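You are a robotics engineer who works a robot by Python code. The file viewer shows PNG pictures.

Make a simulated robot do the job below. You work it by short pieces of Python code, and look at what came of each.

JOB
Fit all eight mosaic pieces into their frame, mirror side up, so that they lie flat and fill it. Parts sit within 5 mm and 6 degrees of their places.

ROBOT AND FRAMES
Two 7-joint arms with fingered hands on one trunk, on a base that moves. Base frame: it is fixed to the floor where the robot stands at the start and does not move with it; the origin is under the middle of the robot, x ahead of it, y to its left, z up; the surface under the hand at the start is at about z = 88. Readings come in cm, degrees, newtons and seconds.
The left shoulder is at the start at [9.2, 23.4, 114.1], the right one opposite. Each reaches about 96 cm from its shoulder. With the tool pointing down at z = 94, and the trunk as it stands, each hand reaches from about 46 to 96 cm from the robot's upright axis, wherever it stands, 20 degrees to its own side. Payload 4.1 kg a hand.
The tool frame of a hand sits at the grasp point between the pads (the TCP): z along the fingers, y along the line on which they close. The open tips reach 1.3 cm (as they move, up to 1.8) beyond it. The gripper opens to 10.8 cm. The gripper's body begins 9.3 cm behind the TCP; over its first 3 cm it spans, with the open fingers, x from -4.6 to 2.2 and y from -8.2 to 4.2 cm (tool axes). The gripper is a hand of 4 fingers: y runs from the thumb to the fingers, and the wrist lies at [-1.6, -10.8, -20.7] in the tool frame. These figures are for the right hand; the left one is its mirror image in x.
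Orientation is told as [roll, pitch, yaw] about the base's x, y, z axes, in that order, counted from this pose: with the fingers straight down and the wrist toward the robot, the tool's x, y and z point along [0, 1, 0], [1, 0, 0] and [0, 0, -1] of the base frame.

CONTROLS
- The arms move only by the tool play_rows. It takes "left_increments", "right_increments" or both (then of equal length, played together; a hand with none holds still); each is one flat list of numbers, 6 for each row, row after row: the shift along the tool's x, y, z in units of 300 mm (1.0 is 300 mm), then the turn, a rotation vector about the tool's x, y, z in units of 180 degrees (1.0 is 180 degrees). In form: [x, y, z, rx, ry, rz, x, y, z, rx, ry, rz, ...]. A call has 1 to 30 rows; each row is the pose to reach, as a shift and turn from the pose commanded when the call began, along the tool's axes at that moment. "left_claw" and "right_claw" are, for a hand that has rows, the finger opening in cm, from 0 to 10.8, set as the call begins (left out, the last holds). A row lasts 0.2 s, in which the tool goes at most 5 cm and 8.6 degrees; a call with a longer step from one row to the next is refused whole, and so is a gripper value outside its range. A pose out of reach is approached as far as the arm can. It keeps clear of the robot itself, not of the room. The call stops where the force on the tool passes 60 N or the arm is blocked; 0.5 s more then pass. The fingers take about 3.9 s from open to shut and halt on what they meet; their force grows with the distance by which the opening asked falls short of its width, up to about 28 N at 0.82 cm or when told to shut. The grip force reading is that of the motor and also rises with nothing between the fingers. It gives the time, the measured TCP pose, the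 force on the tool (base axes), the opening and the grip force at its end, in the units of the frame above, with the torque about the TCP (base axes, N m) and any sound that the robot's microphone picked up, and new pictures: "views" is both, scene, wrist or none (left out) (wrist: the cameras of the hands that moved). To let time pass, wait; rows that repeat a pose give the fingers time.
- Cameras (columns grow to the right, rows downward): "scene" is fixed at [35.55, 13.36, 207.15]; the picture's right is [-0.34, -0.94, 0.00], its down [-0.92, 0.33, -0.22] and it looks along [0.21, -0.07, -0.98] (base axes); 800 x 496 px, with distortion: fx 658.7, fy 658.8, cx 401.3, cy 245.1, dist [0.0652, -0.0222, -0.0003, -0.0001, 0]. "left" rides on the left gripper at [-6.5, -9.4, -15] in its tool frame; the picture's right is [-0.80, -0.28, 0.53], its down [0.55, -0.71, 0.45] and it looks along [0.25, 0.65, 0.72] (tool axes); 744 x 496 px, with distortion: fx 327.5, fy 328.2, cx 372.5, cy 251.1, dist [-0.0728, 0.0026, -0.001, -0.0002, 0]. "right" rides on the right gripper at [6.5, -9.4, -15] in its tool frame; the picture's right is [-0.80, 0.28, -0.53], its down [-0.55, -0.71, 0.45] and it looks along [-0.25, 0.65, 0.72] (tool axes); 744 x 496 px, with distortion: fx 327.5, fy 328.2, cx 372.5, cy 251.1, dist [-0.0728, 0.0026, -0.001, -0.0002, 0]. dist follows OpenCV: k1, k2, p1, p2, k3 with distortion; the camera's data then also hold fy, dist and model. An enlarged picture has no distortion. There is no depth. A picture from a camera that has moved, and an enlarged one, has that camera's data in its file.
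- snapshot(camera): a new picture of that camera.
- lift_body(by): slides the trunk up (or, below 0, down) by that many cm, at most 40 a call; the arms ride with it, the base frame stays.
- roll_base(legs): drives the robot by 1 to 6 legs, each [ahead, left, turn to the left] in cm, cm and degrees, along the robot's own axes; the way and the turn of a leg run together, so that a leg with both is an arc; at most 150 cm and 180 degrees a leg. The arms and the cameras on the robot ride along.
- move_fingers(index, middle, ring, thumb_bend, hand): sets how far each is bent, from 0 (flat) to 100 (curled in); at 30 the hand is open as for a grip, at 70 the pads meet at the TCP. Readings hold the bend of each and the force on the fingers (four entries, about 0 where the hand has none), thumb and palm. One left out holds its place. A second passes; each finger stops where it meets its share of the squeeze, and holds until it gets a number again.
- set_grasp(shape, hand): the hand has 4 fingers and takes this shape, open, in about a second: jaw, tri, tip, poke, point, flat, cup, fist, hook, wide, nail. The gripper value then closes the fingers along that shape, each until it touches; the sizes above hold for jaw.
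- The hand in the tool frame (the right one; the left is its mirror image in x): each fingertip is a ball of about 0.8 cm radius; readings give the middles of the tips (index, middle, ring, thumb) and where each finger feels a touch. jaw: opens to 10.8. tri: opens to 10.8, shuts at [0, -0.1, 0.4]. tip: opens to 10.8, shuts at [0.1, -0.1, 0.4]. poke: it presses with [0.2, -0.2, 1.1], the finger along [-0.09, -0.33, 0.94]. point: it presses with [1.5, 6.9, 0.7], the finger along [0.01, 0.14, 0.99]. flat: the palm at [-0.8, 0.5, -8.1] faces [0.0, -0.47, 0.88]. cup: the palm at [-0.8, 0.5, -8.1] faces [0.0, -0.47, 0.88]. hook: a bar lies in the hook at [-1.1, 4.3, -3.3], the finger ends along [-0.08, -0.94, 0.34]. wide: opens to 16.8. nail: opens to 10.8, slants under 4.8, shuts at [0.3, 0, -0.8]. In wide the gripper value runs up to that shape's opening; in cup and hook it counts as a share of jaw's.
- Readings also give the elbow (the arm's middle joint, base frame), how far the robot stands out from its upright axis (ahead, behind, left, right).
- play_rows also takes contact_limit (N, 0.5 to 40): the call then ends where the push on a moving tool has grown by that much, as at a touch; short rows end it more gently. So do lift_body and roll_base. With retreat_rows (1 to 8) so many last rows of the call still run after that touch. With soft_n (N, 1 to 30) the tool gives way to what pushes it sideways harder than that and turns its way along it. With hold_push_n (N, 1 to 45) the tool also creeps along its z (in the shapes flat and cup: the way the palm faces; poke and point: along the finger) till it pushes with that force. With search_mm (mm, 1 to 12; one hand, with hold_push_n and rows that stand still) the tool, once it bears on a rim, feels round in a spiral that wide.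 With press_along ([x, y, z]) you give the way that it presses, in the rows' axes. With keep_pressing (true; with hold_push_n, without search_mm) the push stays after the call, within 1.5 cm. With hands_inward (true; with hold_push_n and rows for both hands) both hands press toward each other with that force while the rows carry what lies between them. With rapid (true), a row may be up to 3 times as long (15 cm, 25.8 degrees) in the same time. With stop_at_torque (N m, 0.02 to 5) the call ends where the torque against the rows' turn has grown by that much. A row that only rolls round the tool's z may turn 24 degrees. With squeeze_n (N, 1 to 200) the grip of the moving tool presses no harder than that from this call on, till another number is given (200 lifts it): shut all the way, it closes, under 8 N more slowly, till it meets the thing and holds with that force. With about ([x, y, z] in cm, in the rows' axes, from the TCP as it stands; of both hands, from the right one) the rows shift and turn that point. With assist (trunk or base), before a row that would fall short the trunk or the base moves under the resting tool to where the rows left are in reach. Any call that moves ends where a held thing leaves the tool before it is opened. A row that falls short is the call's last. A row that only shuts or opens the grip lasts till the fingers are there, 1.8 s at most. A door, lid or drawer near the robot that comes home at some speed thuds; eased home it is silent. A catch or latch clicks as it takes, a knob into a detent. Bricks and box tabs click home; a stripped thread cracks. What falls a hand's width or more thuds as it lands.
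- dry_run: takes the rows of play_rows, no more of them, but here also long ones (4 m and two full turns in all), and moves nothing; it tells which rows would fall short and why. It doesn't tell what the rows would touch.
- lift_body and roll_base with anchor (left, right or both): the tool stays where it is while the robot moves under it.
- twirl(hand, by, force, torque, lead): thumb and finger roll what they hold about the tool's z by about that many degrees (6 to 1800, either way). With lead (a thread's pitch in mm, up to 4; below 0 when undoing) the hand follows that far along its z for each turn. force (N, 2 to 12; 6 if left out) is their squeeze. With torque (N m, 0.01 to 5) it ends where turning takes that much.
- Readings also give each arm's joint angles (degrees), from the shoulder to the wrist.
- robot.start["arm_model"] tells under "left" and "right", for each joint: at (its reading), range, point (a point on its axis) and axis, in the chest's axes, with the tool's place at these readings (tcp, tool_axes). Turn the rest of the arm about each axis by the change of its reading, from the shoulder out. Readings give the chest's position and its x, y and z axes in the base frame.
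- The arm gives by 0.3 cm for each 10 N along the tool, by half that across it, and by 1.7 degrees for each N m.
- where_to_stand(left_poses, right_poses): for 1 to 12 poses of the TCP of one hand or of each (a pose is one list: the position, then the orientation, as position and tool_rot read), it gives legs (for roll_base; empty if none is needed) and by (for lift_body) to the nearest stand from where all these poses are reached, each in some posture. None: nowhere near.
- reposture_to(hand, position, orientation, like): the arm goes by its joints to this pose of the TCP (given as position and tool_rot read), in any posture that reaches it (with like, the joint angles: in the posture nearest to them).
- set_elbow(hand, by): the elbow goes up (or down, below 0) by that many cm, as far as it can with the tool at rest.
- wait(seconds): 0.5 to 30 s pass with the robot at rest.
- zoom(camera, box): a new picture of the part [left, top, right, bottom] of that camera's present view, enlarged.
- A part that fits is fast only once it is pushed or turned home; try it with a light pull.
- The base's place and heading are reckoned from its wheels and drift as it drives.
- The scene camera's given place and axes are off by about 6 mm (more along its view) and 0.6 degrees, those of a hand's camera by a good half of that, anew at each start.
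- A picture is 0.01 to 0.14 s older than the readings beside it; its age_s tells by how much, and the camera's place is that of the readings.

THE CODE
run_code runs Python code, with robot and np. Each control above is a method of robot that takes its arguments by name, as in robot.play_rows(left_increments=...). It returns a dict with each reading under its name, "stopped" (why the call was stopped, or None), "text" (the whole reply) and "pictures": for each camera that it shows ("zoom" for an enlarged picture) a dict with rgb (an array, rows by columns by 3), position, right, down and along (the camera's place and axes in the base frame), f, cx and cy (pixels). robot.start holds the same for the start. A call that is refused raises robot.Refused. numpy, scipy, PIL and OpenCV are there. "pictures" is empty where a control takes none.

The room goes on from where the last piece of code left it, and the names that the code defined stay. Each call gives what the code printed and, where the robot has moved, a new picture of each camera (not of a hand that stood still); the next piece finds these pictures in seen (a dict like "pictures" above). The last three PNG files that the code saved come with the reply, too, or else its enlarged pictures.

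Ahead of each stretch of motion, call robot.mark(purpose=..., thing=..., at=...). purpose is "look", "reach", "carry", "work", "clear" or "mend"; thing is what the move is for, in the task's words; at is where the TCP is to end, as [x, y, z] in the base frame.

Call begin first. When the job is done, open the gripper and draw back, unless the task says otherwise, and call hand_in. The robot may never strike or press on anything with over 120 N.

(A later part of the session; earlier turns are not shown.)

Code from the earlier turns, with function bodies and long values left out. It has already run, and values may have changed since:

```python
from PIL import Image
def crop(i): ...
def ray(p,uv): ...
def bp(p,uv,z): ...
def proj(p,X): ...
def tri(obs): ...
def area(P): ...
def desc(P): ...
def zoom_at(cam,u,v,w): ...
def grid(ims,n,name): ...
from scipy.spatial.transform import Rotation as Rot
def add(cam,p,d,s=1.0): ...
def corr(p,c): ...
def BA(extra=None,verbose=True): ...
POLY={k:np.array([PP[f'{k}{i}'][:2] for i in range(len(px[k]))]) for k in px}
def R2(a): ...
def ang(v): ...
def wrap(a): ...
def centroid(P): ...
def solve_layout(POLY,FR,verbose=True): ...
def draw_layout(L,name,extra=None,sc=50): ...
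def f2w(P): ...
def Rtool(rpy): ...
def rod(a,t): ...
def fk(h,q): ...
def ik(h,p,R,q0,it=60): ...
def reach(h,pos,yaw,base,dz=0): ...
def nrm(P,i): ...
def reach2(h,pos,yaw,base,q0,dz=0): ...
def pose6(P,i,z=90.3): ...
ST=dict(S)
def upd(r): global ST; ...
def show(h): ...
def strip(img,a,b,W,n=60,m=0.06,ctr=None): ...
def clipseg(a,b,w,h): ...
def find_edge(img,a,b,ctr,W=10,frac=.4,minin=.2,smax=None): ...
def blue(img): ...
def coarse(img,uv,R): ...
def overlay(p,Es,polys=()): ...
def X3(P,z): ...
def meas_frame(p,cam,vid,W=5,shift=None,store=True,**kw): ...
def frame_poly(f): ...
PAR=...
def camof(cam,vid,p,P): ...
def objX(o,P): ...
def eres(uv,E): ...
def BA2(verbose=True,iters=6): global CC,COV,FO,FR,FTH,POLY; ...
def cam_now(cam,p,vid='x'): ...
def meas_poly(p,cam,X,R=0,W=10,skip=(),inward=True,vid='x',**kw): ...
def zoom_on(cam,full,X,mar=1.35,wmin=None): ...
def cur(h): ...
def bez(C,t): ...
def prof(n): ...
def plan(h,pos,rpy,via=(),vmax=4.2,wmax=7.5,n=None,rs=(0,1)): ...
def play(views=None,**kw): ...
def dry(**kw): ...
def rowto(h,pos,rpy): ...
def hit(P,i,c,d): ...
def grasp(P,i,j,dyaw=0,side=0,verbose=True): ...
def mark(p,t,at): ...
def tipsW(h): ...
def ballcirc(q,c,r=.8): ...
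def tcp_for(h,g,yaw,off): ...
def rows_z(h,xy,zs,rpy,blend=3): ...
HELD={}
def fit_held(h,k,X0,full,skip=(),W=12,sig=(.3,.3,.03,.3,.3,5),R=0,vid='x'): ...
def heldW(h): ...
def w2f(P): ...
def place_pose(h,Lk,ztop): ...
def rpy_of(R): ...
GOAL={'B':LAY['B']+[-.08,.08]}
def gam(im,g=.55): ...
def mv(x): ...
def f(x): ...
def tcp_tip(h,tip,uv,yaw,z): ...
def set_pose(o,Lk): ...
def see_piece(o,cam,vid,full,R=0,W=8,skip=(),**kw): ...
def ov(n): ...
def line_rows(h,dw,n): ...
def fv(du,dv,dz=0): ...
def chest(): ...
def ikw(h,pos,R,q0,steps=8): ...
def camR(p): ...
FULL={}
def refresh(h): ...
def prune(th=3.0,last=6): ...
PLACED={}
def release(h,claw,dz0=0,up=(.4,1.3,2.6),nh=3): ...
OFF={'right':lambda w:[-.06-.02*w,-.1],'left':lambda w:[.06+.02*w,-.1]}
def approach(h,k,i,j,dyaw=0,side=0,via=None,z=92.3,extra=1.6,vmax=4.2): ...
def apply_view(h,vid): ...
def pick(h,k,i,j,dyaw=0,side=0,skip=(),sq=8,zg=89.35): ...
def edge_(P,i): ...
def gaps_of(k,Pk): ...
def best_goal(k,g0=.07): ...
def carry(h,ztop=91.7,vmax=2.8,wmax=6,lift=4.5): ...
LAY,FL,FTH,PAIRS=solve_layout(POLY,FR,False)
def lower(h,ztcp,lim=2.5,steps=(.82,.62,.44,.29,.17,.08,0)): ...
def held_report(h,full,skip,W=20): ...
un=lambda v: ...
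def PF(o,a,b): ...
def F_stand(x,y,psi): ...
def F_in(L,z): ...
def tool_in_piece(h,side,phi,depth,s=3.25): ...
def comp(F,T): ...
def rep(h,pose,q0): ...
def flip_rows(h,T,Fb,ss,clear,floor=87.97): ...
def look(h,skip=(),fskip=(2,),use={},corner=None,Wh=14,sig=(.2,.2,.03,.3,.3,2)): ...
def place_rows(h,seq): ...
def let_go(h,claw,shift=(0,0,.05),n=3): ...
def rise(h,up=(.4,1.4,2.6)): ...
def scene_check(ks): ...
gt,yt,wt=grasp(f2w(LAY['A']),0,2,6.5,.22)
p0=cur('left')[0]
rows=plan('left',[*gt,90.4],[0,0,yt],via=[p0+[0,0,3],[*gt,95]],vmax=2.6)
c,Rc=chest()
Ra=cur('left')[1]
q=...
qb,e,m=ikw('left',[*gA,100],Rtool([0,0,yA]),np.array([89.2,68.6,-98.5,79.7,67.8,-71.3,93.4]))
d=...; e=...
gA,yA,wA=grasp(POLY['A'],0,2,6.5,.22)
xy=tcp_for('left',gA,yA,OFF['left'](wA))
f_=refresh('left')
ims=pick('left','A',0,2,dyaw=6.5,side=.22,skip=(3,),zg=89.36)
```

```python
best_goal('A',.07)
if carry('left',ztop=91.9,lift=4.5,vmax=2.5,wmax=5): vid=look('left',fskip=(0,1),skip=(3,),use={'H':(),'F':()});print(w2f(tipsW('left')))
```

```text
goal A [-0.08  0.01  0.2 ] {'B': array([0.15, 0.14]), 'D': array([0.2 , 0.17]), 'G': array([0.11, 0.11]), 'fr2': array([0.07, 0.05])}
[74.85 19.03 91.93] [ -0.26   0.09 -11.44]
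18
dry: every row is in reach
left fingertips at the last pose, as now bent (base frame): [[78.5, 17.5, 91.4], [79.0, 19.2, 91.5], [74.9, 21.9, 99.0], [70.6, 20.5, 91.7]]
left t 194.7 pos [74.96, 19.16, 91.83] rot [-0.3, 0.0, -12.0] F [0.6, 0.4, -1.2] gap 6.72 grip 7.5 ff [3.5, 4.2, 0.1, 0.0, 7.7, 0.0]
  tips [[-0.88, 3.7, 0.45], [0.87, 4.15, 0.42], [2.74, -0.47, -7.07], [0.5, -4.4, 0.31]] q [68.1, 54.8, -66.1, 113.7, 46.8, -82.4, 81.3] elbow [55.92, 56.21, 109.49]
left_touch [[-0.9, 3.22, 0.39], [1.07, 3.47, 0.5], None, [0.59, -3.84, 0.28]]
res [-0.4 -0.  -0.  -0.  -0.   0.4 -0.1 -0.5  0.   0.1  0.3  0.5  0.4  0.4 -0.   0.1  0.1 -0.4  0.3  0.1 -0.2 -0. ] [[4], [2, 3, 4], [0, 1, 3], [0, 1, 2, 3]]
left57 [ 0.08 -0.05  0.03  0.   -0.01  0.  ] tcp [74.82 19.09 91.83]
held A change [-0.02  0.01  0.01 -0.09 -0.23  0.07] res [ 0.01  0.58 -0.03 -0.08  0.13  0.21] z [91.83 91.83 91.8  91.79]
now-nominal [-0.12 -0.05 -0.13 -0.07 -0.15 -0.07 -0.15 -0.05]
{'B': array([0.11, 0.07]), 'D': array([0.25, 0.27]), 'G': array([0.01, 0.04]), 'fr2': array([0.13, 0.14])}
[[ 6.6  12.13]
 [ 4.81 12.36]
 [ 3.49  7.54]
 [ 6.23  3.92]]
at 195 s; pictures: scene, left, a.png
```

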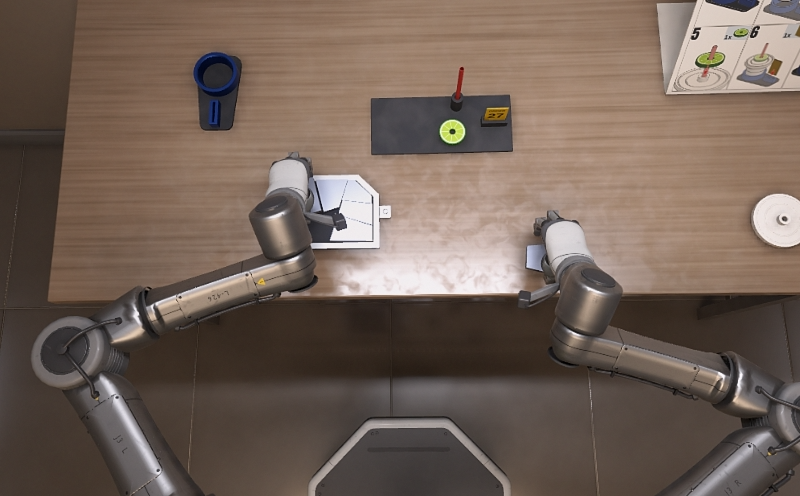

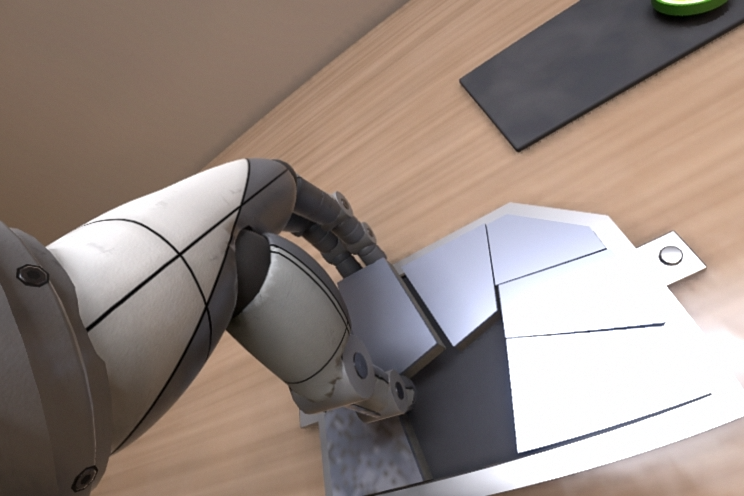

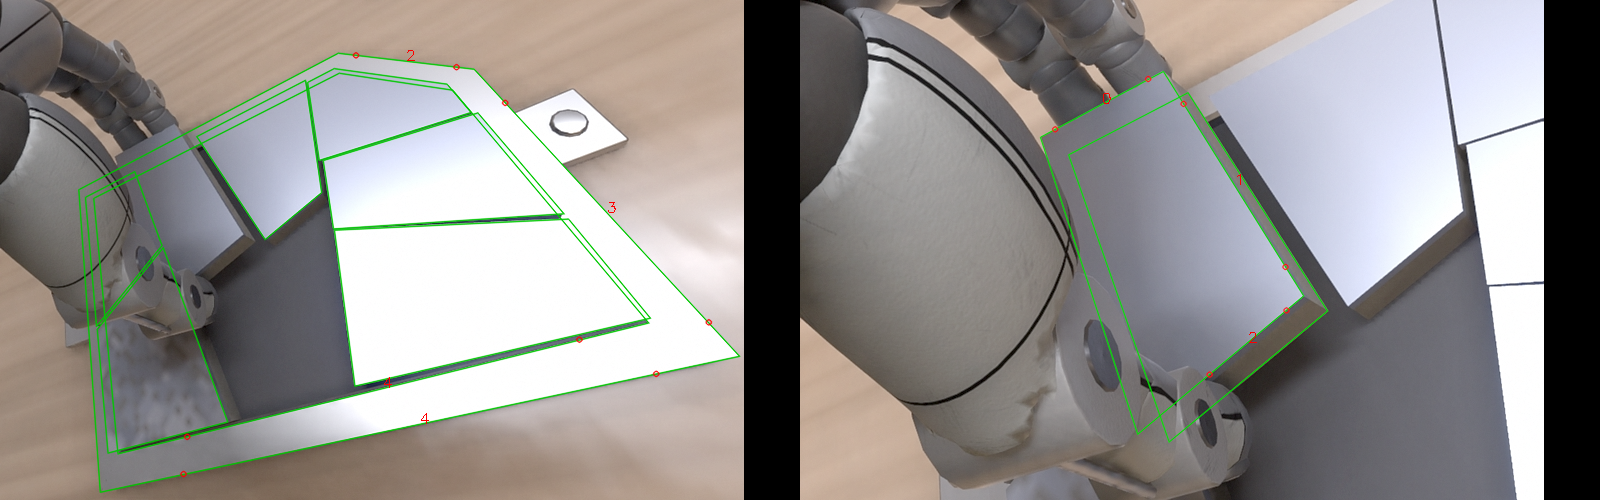

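```python
rows=place_rows('left',[(-.04,.02,z) for z in (91.6,91.35,91.1,90.85,90.65,90.5,90.38,90.27)])
r=play(left=rows,contact_limit=2.5)
vid=look('left',fskip=(0,1),skip=(3,),use={'H':(),'F':()});print(w2f(tipsW('left')))
```

```text
left t 196.8 pos [74.91, 19.06, 90.38] rot [-0.2, 0.0, -11.5] F [-1.2, -0.5, -0.3] gap 6.72 grip 7.8 ff [3.5, 5.7, 0.0, 0.1, 7.8, 0.0]
  tips [[-0.88, 3.7, 0.45], [0.87, 4.15, 0.42], [2.74, -0.47, -7.07], [0.5, -4.4, 0.31]] q [66.9, 54.0, -66.8, 113.0, 45.0, -81.9, 81.9] elbow [56.02, 56.22, 108.9]
left_touch [[-0.97, 3.31, 0.47], [1.02, 3.64, 0.6], None, [0.62, -3.8, 0.3]]
res [-0.3  0.1 -0.3 -0.2 -0.2  0.5  0.  -0.5  0.2  0.2  0.3  0.6  0.4  0.4 -0.   0.1  0.2 -0.4  0.1 -0.1 -0.2 -0.1] [[4], [2, 3, 4], [0, 1, 3], [0, 1, 2, 3]]
left58 [ 0.07  0.09 -0.2   0.   -0.02  0.01] tcp [74.92 19.   90.32]
held A change [-0.02 -0.    0.01 -0.02 -0.17 -0.06] res [ 0.12  0.24 -0.11  0.02  0.17  0.06] z [90.33 90.32 90.28 90.28]
now-nominal [-0.07  0.03 -0.08  0.04 -0.07  0.05 -0.06  0.05]
{'B': array([0.17, 0.16]), 'D': array([0.18, 0.16]), 'G': array([0.12, 0.13]), 'fr2': array([0.04, 0.03])}
[[ 6.63 12.25]
 [ 4.83 12.47]
 [ 3.56  7.66]
 [ 6.32  4.04]]
at 197 s; pictures: scene, left, a.png
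```

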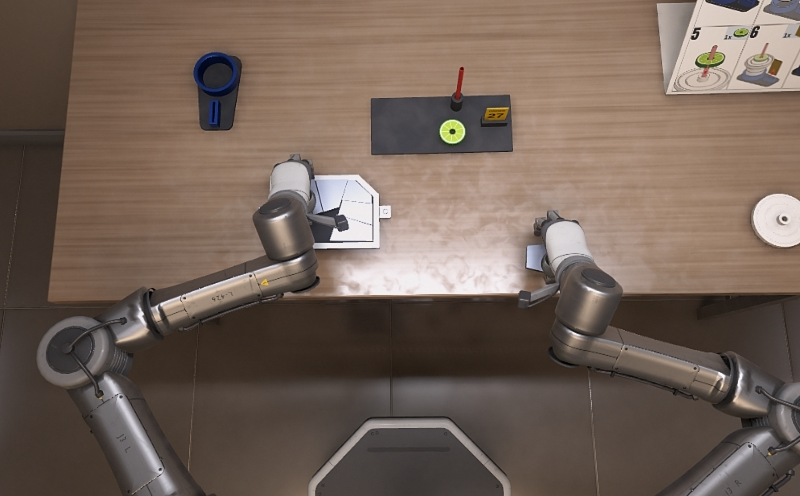

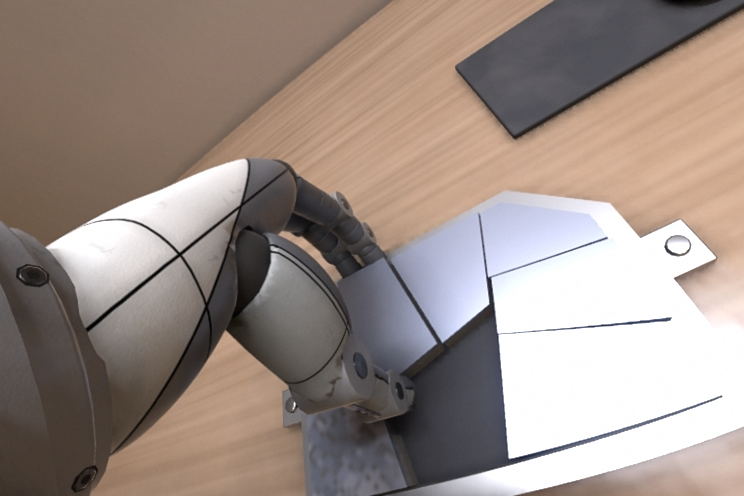

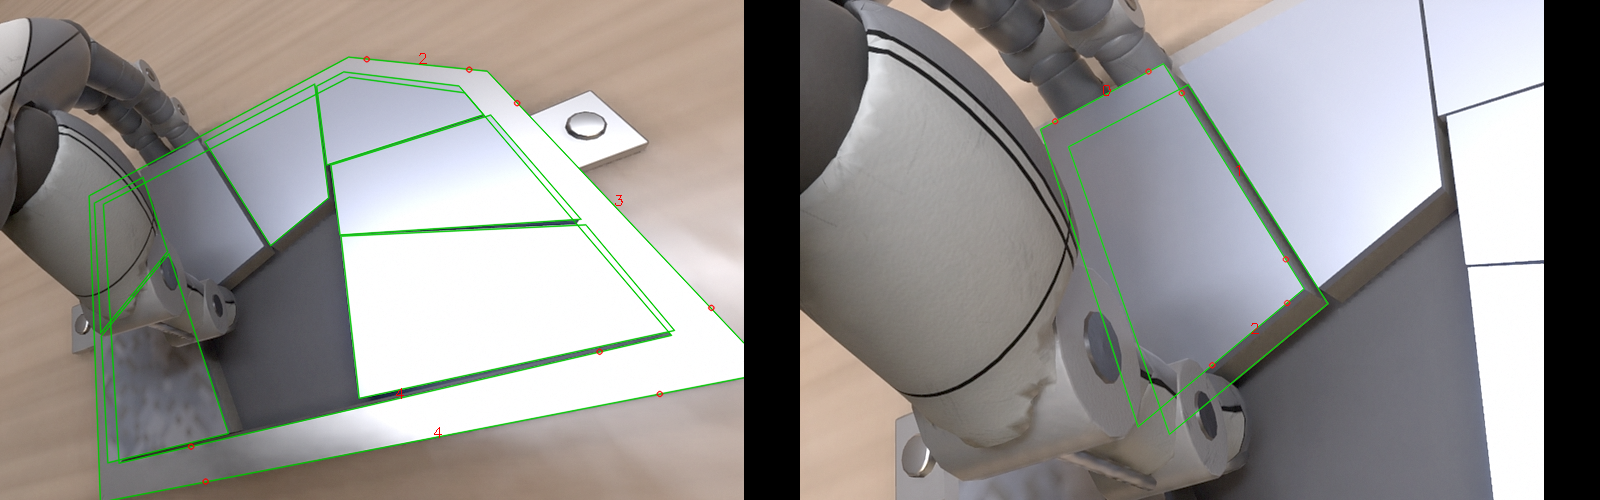

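```python
let_go('left',7.9,(0,0,.05))
vid=look('left',fskip=(0,1),use={'H':(),'F':()});n=see_piece(PLACED['A'],'left',vid,FULL['left'],W=14,skip=(3,));BA2(False)
print('A',(w2f(objX(PLACED['A'],PAR))-LAY['A']).ravel(),gaps_of('A',w2f(objX(PLACED['A'],PAR))));grid([ov(n)],1,'a.png');print(w2f(tipsW('left')),tipsW('left')[:,2])
best_goal('E',.15)
```

```text
left t 198.7 pos [74.91, 19.03, 90.38] rot [-0.2, 0.1, -11.5] F [0.7, 0.1, 0.4] gap 8.01 grip 0.1 ff [0.0, 0.0, 0.0, 0.1, 0.0, 0.0]
  tips [[-0.88, 4.69, 0.42], [0.88, 4.84, 0.42], [2.6, -0.69, -6.05], [0.47, -4.82, 0.35]] q [66.9, 53.9, -66.8, 112.9, 45.1, -81.9, 81.9] elbow [56.02, 56.22, 108.9]
res [-0.2  0.1 -0.3 -0.3 -0.2  0.6  0.1 -0.4  0.1  0.2  0.3  0.6  0.4  0.2 -0.1  0.   0.1 -0.3  0.  -0.1 -0.2 -0.1] [[4], [2, 3, 4], [0, 1, 3], [0, 1, 2, 3]]
left60 [ 0.07  0.09 -0.2   0.   -0.02  0.01] tcp [74.92 18.96 90.32]
A [-0.22 -0.02 -0.23 -0.02 -0.23 -0.01 -0.22 -0.01] {'B': array([ 0.02, -0.01]), 'D': array([0.34, 0.33]), 'G': array([-0.05, -0.03]), 'fr2': array([0.09, 0.08])}
[[ 6.52 13.24]
 [ 4.76 13.16]
 [ 3.75  7.48]
 [ 6.43  3.64]] [89.88 89.87 96.36 89.99]
goal E [ 0.02  0.04 -0.26] {'A': array([0.14, 0.12]), 'D': array([0.18, 0.17]), 'F': array([0.17, 0.17]), 'H': array([0.13, 0.2 ]), 'G': array([0.16, 0.2 ]), 'fr4': array([0.13, 0.15])}
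at 199 s; pictures: scene, left, a.png
```

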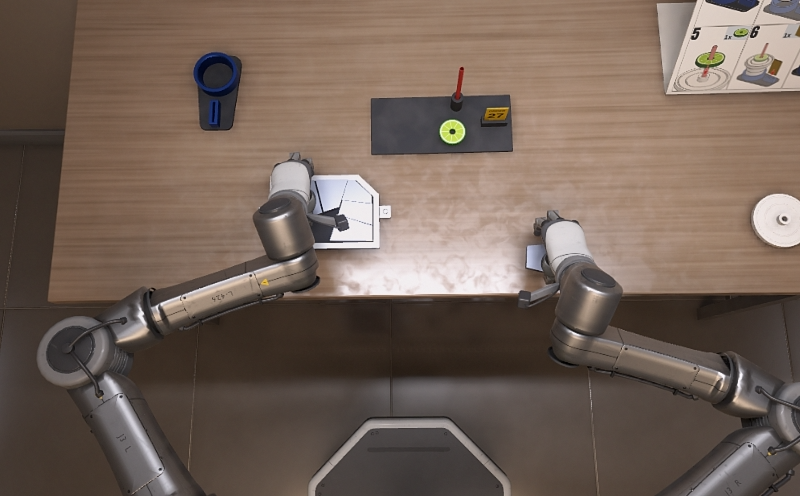

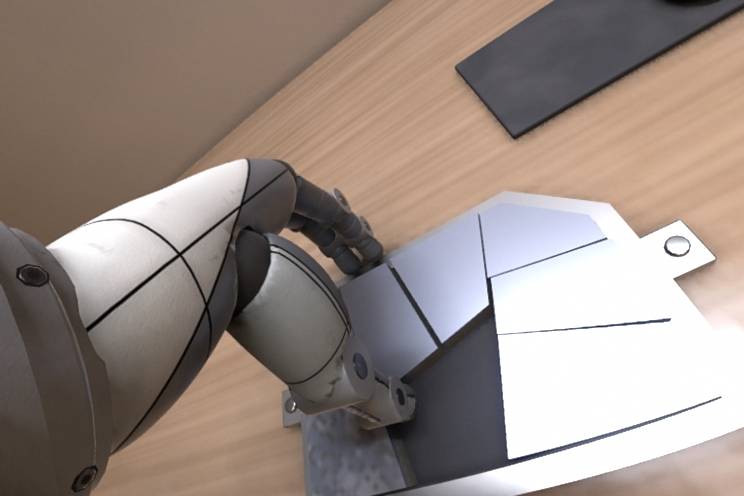

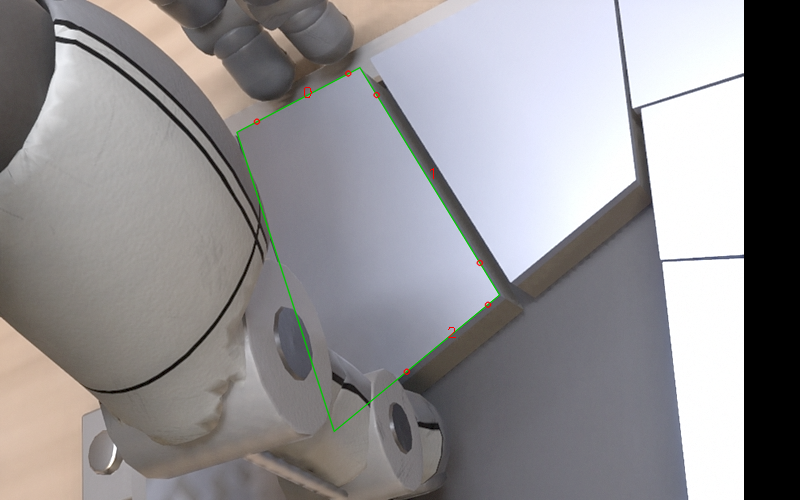

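```python
p0,Ra=cur('left');park=[70,48,104];mark('clear','mosaic piece',park)
rows=plan('left',park,[0,0,-25],via=[p0+[0,0,6],p0+[0,0,10],p0+[0,0,13]],vmax=4,rs=(.25,1))
rows=np.vstack([np.r_[np.array([0,0,.3])@Ra/30,0,0,0],rows]);print((rows[:4,:3]*30)@Ra.T)
r=play(left=rows)
ims=scene_check('BGCFHDA');best_goal('E',.15);grid(list(ims),2,'a.png')
```

```text
[[ 0.   -0.    0.3 ]
 [-0.    0.    0.75]
 [-0.    0.01  2.74]
 [-0.03  0.2   5.97]]
left t 202.7 pos [69.9, 48.05, 103.97] rot [-0.1, -0.3, -25.0] F [0.4, 0.2, 0.8] gap 8.01 grip 0.0 ff [0.0, 0.0, 0.0, 0.1, 0.1, 0.1]
  tips [[-0.88, 4.69, 0.42], [0.9, 4.69, 0.4], [2.68, -0.7, -6.03], [0.47, -4.82, 0.35]] q [54.3, 106.1, -48.4, 128.2, 82.3, -53.9, 42.2] elbow [35.23, 77.75, 124.23]
B off nominal [-0.12 -0.12 -0.13 -0.1  -0.1  -0.09 -0.08 -0.1 ]
G off nominal [-0.06 -0.13 -0.09 -0.1  -0.03 -0.08 -0.02 -0.12]
C off nominal [-0.08 -0.08 -0.1  -0.09 -0.1  -0.08 -0.1  -0.06 -0.09 -0.05]
F off nominal [ 0.08 -0.06  0.07 -0.06  0.07 -0.06  0.08 -0.06]
H off nominal [ 0.04  0.02  0.12 -0.01  0.07 -0.13  0.02 -0.12]
D off nominal [-0.02  0.08 -0.03  0.07 -0.02  0.08 -0.02  0.09]
A off nominal [-0.19 -0.03 -0.2  -0.03 -0.2  -0.02 -0.2  -0.02]
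goal E [ 0.02  0.03 -0.21] {'A': array([0.13, 0.12]), 'D': array([0.18, 0.17]), 'F': array([0.17, 0.17]), 'H': array([0.13, 0.2 ]), 'G': array([0.16, 0.21]), 'fr4': array([0.12, 0.14])}
at 203 s; pictures: scene, left, a.png
```

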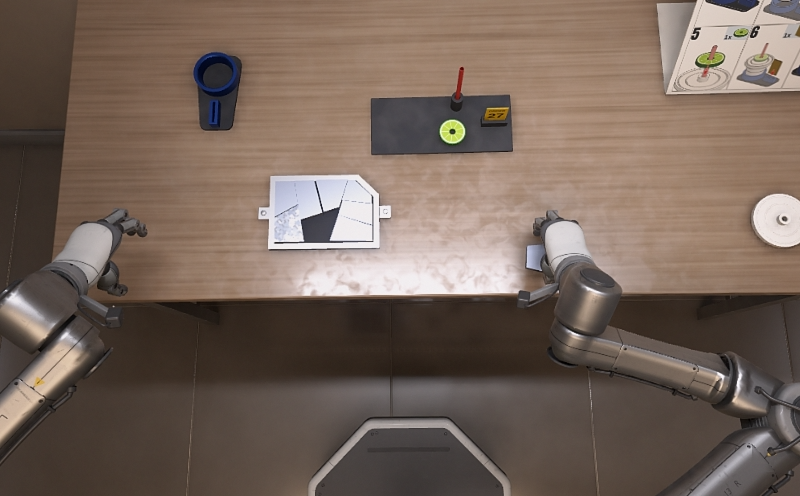

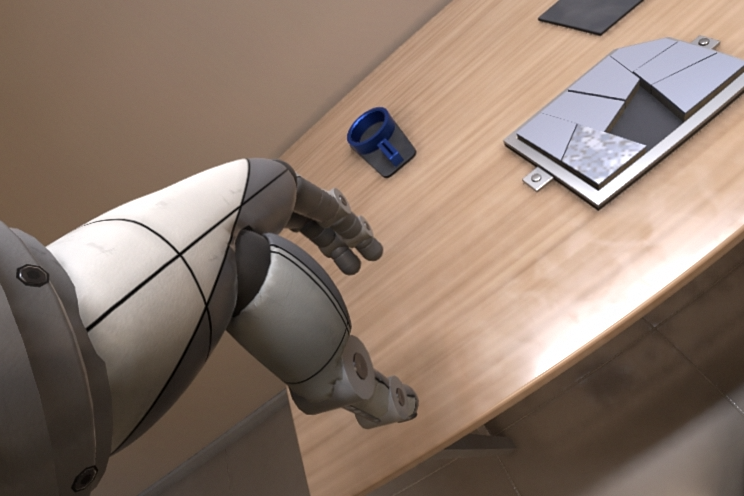

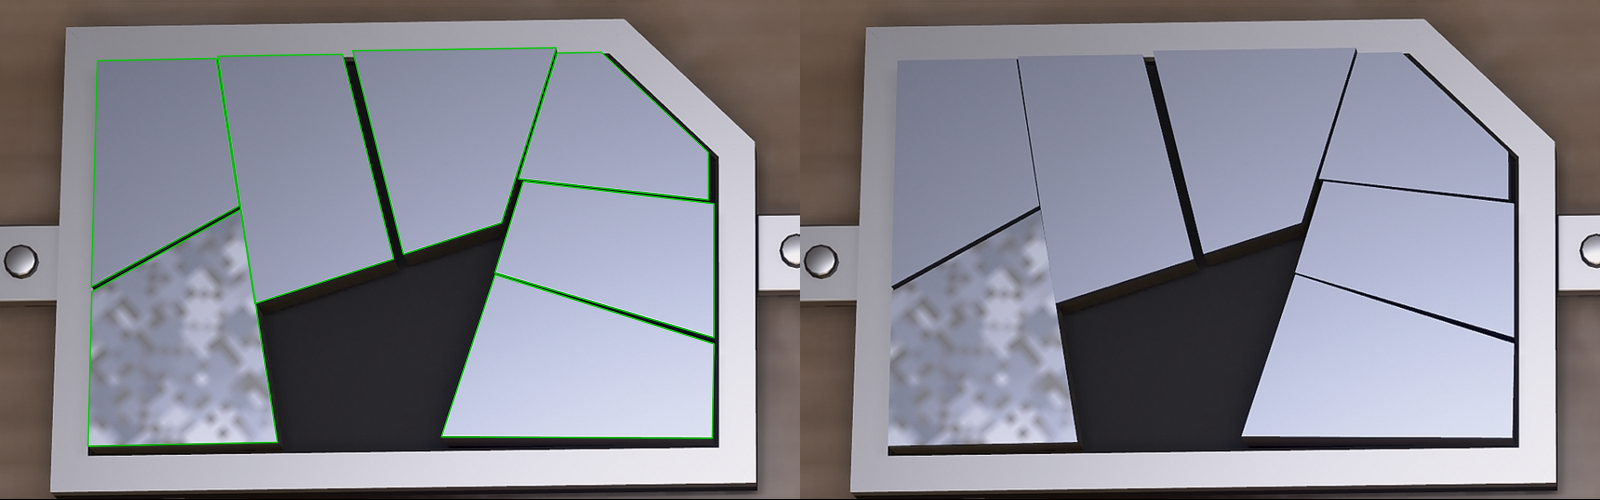

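```python
f_=refresh('right');see_piece('E','right','right96',f_,W=18,skip=(1,));BA2(False);apply_view('right','right96')
mark('reach','mosaic piece',[*centroid(POLY['E']),89.4])
ims=pick('right','E',0,2,dyaw=-3.5,side=.25,skip=(1,),zg=89.44)
ok=ST['right_finger forces'][4]>5 and ST['right_finger_gap']>4.1
grid(ims,2,'b.png')
if ok and carry('right',ztop=92.2,lift=5,vmax=2.6): vid=look('right',fskip=(1,2,3),skip=(1,),use={'B':(),'G':()});print(w2f(tipsW('right')))
```

```text
right96 [-0.08  0.03  0.01 -0.    0.01 -0.  ] tcp [ 50.06 -17.37  92.36]
fingers at 2.69 of 7.24, thumb at 1.30 of 4.41, width 4.93 yaw -19.1 [ 49.75 -17.59]
right t 204.6 pos [49.76, -17.49, 89.46] rot [0.0, -0.1, -19.1] F [0.4, 0.2, 0.4] gap 6.54 grip 0.1 ff [0.0, 0.0, 0.0, 0.0, 0.1, 0.0]
  tips [[0.88, 4.09, 0.52], [-1.02, 3.96, 0.49], [-2.73, -0.78, -6.07], [-0.4, -4.23, 0.29]] q [45.0, 67.7, -50.2, 135.4, 41.5, -82.9, 74.3] elbow [12.7, -36.94, 104.81]
right t 206.5 pos [49.76, -17.48, 89.45] rot [0.0, 0.0, -19.1] F [-0.2, 1.2, -0.4] gap 4.45 grip 8.2 ff [3.1, 4.6, 0.0, 0.1, 7.4, 0.1]
  tips [[0.89, 2.75, 0.36], [-0.93, 2.94, 0.4], [-2.69, -0.77, -6.53], [-0.35, -3.33, 0.34]] q [45.0, 67.7, -50.2, 135.4, 41.4, -82.9, 74.3] elbow [12.7, -36.94, 104.81]
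right_touch [[0.97, 2.22, 0.4], [-1.05, 2.31, 0.43], None, [-0.49, -2.64, 0.26]]
held E change [-0.16 -0.08 -0.06  0.1   0.15  1.3 ] res [-0.07 -0.3  -0.23 -0.03 -0.08  0.16] z [89.28 89.28 89.29 89.29]
right t 207.4 pos [49.76, -17.33, 90.39] rot [0.0, -0.1, -19.1] F [0.3, -0.3, -0.8] gap 4.48 grip 7.8 ff [3.1, 4.2, 0.0, 0.0, 7.1, 0.0]
  tips [[0.89, 2.75, 0.36], [-0.85, 2.83, 0.39], [-2.7, -0.47, -7.05], [-0.35, -3.33, 0.34]] q [45.9, 68.1, -49.5, 135.9, 43.0, -83.6, 74.2] elbow [12.79, -36.9, 105.67]
right_touch [[1.0, 2.08, 0.36], [-1.04, 2.27, 0.39], None, [-0.38, -2.71, 0.32]]
held E change [-0.02 -0.   -0.    0.16  0.06 -0.01] res [ 0.26 -0.43 -0.08 -0.01 -0.29  0.35] z [90.27 90.25 90.28 90.28]
  in-tool shift [-0.01 -0.02  0.  ] t 207.4
[69.04 19.13 92.38] [-0.24 -0.23 -6.23]
20
dry: every row is in reach
right fingertips at the last pose, as now bent (base frame): [[71.7, 19.7, 92.1], [71.6, 17.9, 92.1], [68.1, 16.5, 99.5], [65.6, 19.2, 92.1]]
right t 211.9 pos [68.99, 19.16, 92.41] rot [-0.1, -0.5, -6.5] F [0.6, -0.3, -1.4] gap 4.38 grip 7.9 ff [3.2, 4.7, 0.1, 0.0, 7.5, 0.0]
  tips [[1.0, 2.73, 0.58], [-1.0, 2.84, 0.39], [-2.73, -0.42, -7.15], [-0.35, -3.33, 0.34]] q [77.3, 14.6, -67.0, 96.5, 40.5, -90.4, 78.5] elbow [40.97, -10.14, 105.96]
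right_touch [[0.88, 2.14, 0.43], [-1.01, 2.31, 0.46], None, [-0.36, -2.73, 0.36]]
res [ 0.3  2.  -0.5 -0.3  0.3  0.2  0.2  0.5  0.1  0.2  0.2 -0.3  0.2  0.1 -0.4 -0.4  0.3  0.2 -0.6 -0.2  0.2 -0.  -0.1 -0. ] [[0, 4], [0, 4], [0, 1, 2, 3], [0, 1, 2, 3]]
right68 [-0.06 -0.08 -0.07 -0.    0.04  0.05] tcp [69.09 19.14 92.54]
held E change [-0.02  0.03 -0.01 -0.19  0.06  0.37] res [-0.6   0.32 -0.25  0.06  0.47 -0.45] z [92.35 92.37 92.35 92.34]
now-nominal [-0.02  0.05 -0.04  0.04 -0.04  0.06 -0.03  0.06]
{'A': array([0.09, 0.1 ]), 'D': array([0.14, 0.14]), 'F': array([0.24, 0.24]), 'H': array([0.19, 0.27]), 'G': array([0.13, 0.17]), 'fr4': array([0.16, 0.16])}
[[ 6.42  5.36]
 [ 8.35  5.9 ]
 [10.73  3.04]
 [ 9.06 -0.26]]
at 212 s; pictures: scene, right, b.png, a.png
```

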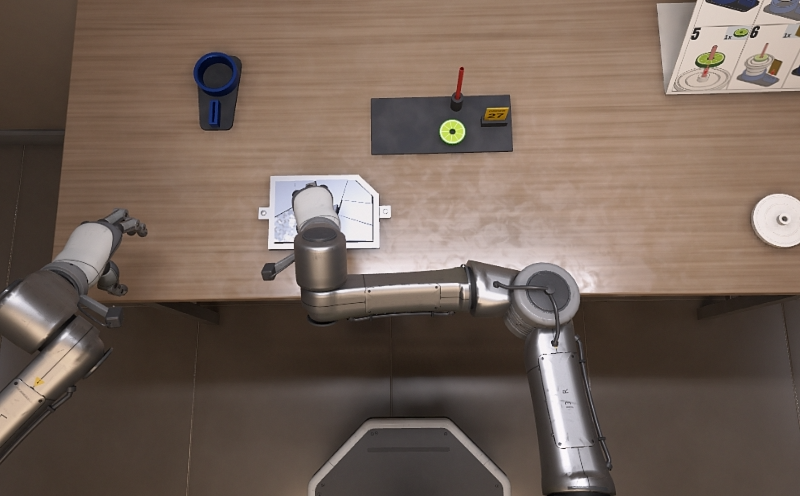

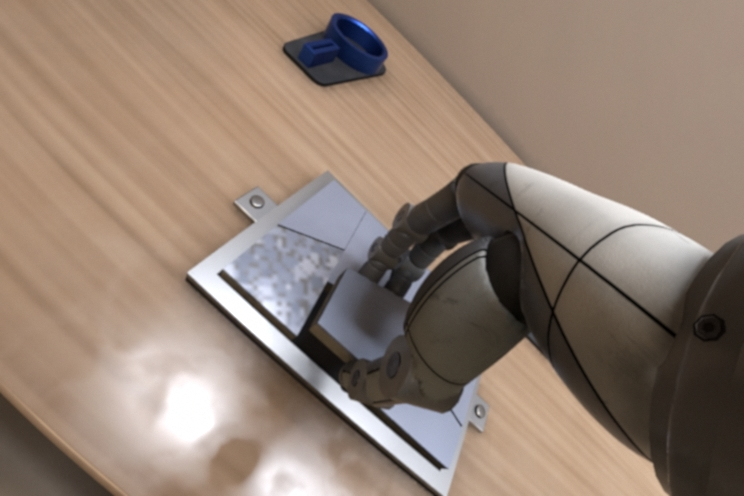

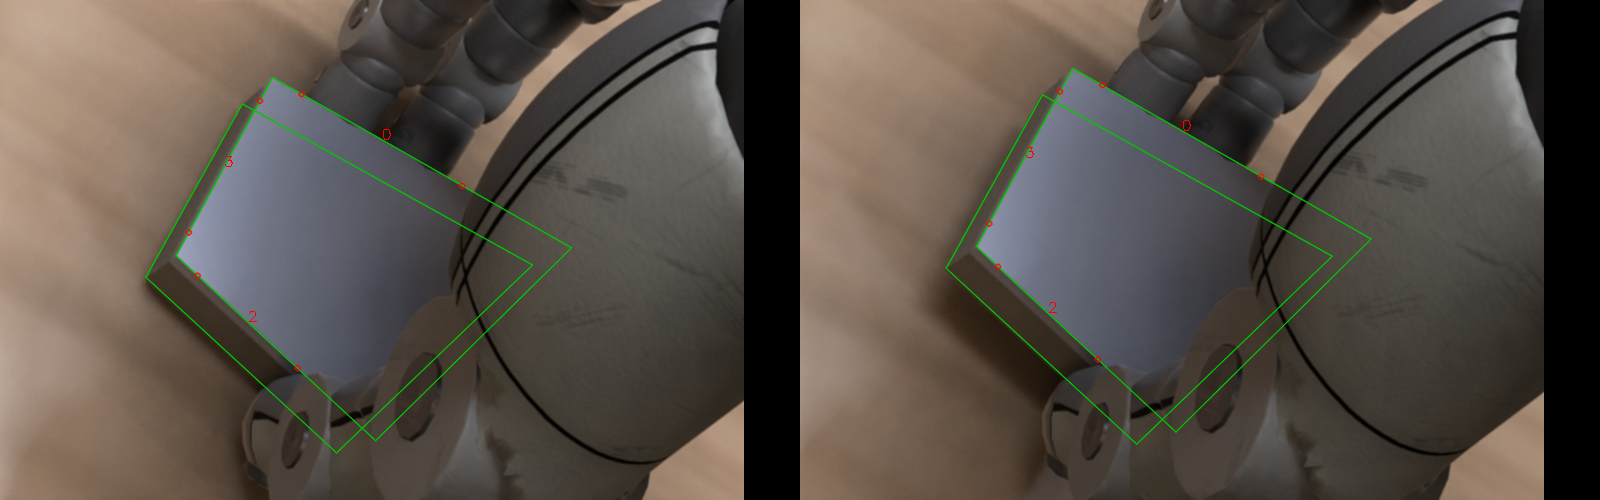

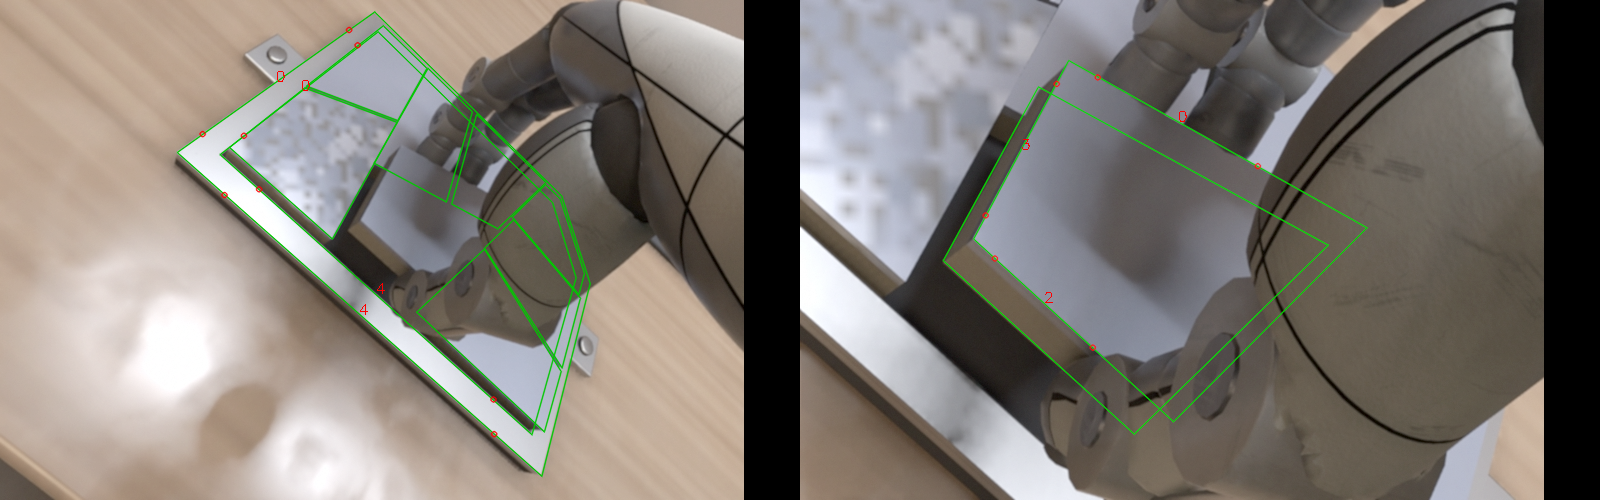

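```python
Wg=f2w(GOAL['E']);axis=np.r_[un(Wg[1]-Wg[0]),0];rows=[]
for zt,tl in ((92.1,1),(91.85,2),(91.6,3),(91.4,3.6),(91.25,4),(91.14,4),(91.05,4)):
    pos,Rt=place_pose('right',GOAL['E'],zt);piv=np.r_[Wg[0],zt-1.2];dR=Rot.from_rotvec(np.radians(tl)*axis).as_matrix()
    pos=piv+dR@(pos-piv);Rt=dR@Rt;rows.append(rowto('right',pos,rpy_of(Rt)))
zz=(HELD['right'][1]@Rt.T+pos)[:,2];print(zz)
assert zz[2]<zz[0]
r=play(right=rows,contact_limit=2.5)
vid=look('right',fskip=(1,2,3),skip=(1,),use={'B':(),'G':()});print(w2f(tipsW('right')),tipsW('right')[:,2])
X=heldW('right');nn=un(np.cross(X[1]-X[0],X[3]-X[0]));nn*=-np.sign(nn[2]);print('gaps at the lower edge',gaps_of('E',w2f(X+1.2*nn)))
fl=refresh('left');Image.fromarray(gam(zoom_on('left',fl,X,1.6)['rgb'],.7)).save('b.png')
```

```text
[91.05 91.05 90.68 90.77]
STOPPED: stopped in row 7 (right hand): the force on the tool changed by as much as was asked; the commanded pose now lies on the row's line, as far along as the tool got
right t 213.9 pos [68.89, 19.07, 91.08] rot [0.6, -4.1, -6.4] F [1.1, -0.4, -0.3] gap 4.35 grip 7.8 ff [4.0, 4.9, 0.1, 0.1, 7.7, 0.1]
  tips [[0.87, 2.77, 0.44], [-1.0, 2.84, 0.39], [-2.73, -0.42, -7.15], [-0.32, -3.41, 0.35]] q [74.9, 15.3, -69.0, 98.8, 34.8, -88.7, 80.8] elbow [40.44, -10.93, 104.41]
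right_touch [[0.99, 2.26, 0.59], [-1.09, 2.34, 0.51], None, [-0.44, -2.85, 0.31]]
pruned right69 fi 0
res [ 1.3  2.2 -0.4 -0.2  0.1  0.1  0.1  0.4 -0.1  0.1  0.2 -0.2  0.1 -0.1 -0.1 -0.4  0.2  0.1 -0.8  0.   0.2 -0.1  0.  -0.2] [[4], [0, 4], [0, 1, 2, 3], [0, 1, 2, 3]]
right69 [-0.09 -0.04 -0.   -0.    0.01  0.05] tcp [68.91 19.1  91.17]
held E change [-0.02  0.01  0.   -0.18 -0.13  0.03] res [-0.18  0.44 -0.05  0.22  0.37 -0.48] z [91.14 91.12 90.77 90.87]
now-nominal [ 0.07 -0.12  0.05 -0.12  0.05 -0.1   0.07 -0.11]
{'A': array([0.28, 0.29]), 'D': array([0.32, 0.32]), 'F': array([0.11, 0.11]), 'H': array([0.06, 0.14]), 'G': array([0.19, 0.23]), 'fr4': array([-0.  , -0.01])}
[[ 6.63  5.29]
 [ 8.44  5.76]
 [11.03  2.47]
 [ 9.13 -0.47]] [90.93 90.97 98.24 90.58]
gaps at the lower edge {'A': array([0.2 , 0.21]), 'D': array([0.24, 0.24]), 'F': array([0.16, 0.16]), 'H': array([0.1 , 0.19]), 'G': array([0.18, 0.21]), 'fr4': array([0.08, 0.07])}
at 214 s; pictures: scene, right, a.png, b.png
```

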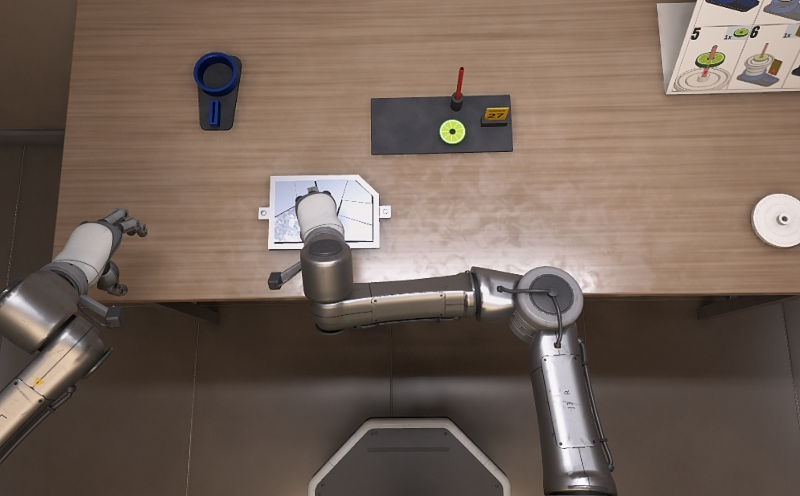

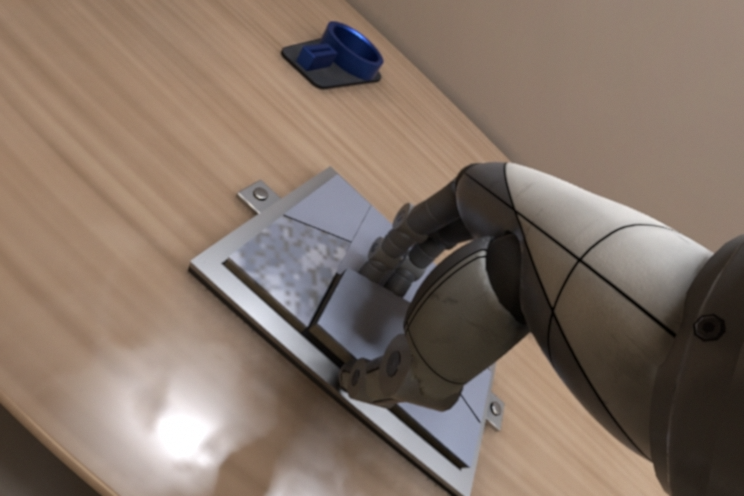

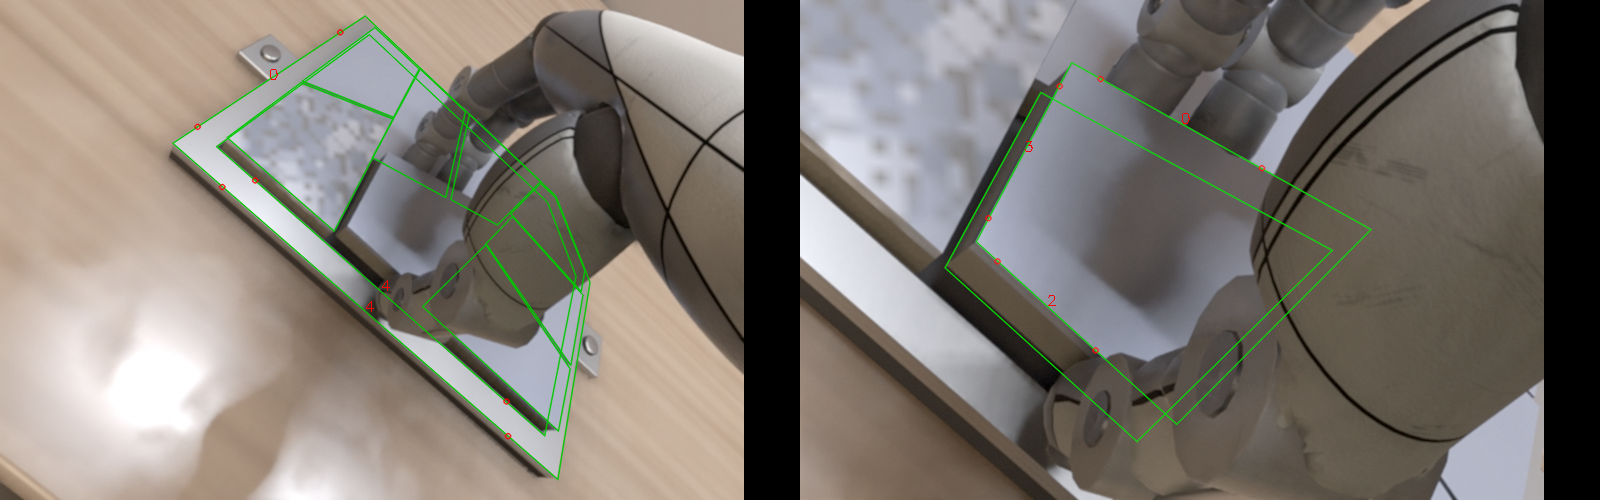

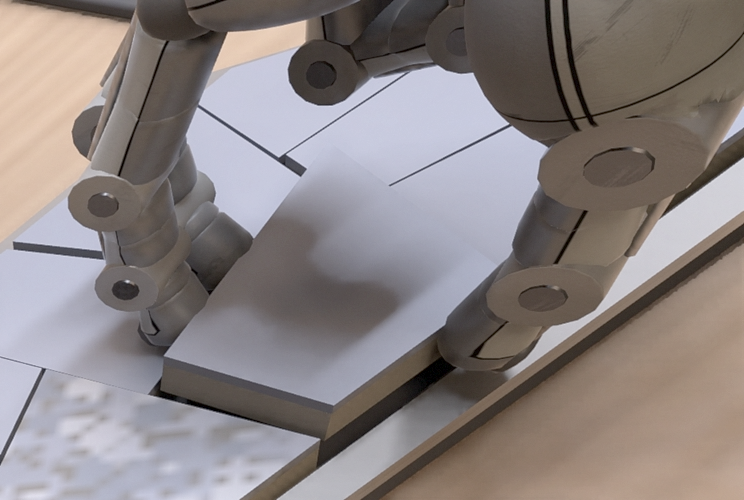

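```python
let_go('right',5.8,(-.04,.07,.07));set_pose(PLACED['E'],GOAL['E'])
vid=look('right',fskip=(1,2,3),use={'B':(),'G':()})
fl=refresh('left');Image.fromarray(gam(zoom_on('left',fl,objX(PLACED['E'],PAR),1.8)['rgb'],.7)).save('b.png')
```

```text
right t 215.6 pos [68.9, 19.1, 91.13] rot [0.6, -4.1, -6.4] F [0.4, -0.4, 0.6] gap 5.77 grip 0.0 ff [0.1, 0.0, 0.1, 0.0, 0.0, 0.0]
  tips [[1.07, 3.71, 0.48], [-1.02, 3.69, 0.37], [-2.68, -0.79, -5.99], [-0.4, -3.71, 0.26]] q [74.9, 15.3, -68.9, 98.8, 35.0, -88.8, 80.7] elbow [40.44, -10.93, 104.41]
pruned right71 fi 0
res [ 1.3  2.2 -0.2 -0.1  0.1  0.2  0.4  0.4  0.2  0.1  0.1 -0.3  0.4 -0.  -0.3 -0.3  0.4  0.3 -0.6  0.1  0.2 -0.2 -0.  -0.2] [[4], [0, 4], [0, 1, 2, 3], [0, 1, 2, 3]]
right71 [-0.   -0.01 -0.04 -0.02  0.02  0.08] tcp [68.93 19.1  91.23]
at 216 s; pictures: scene, right, a.png, b.png
```

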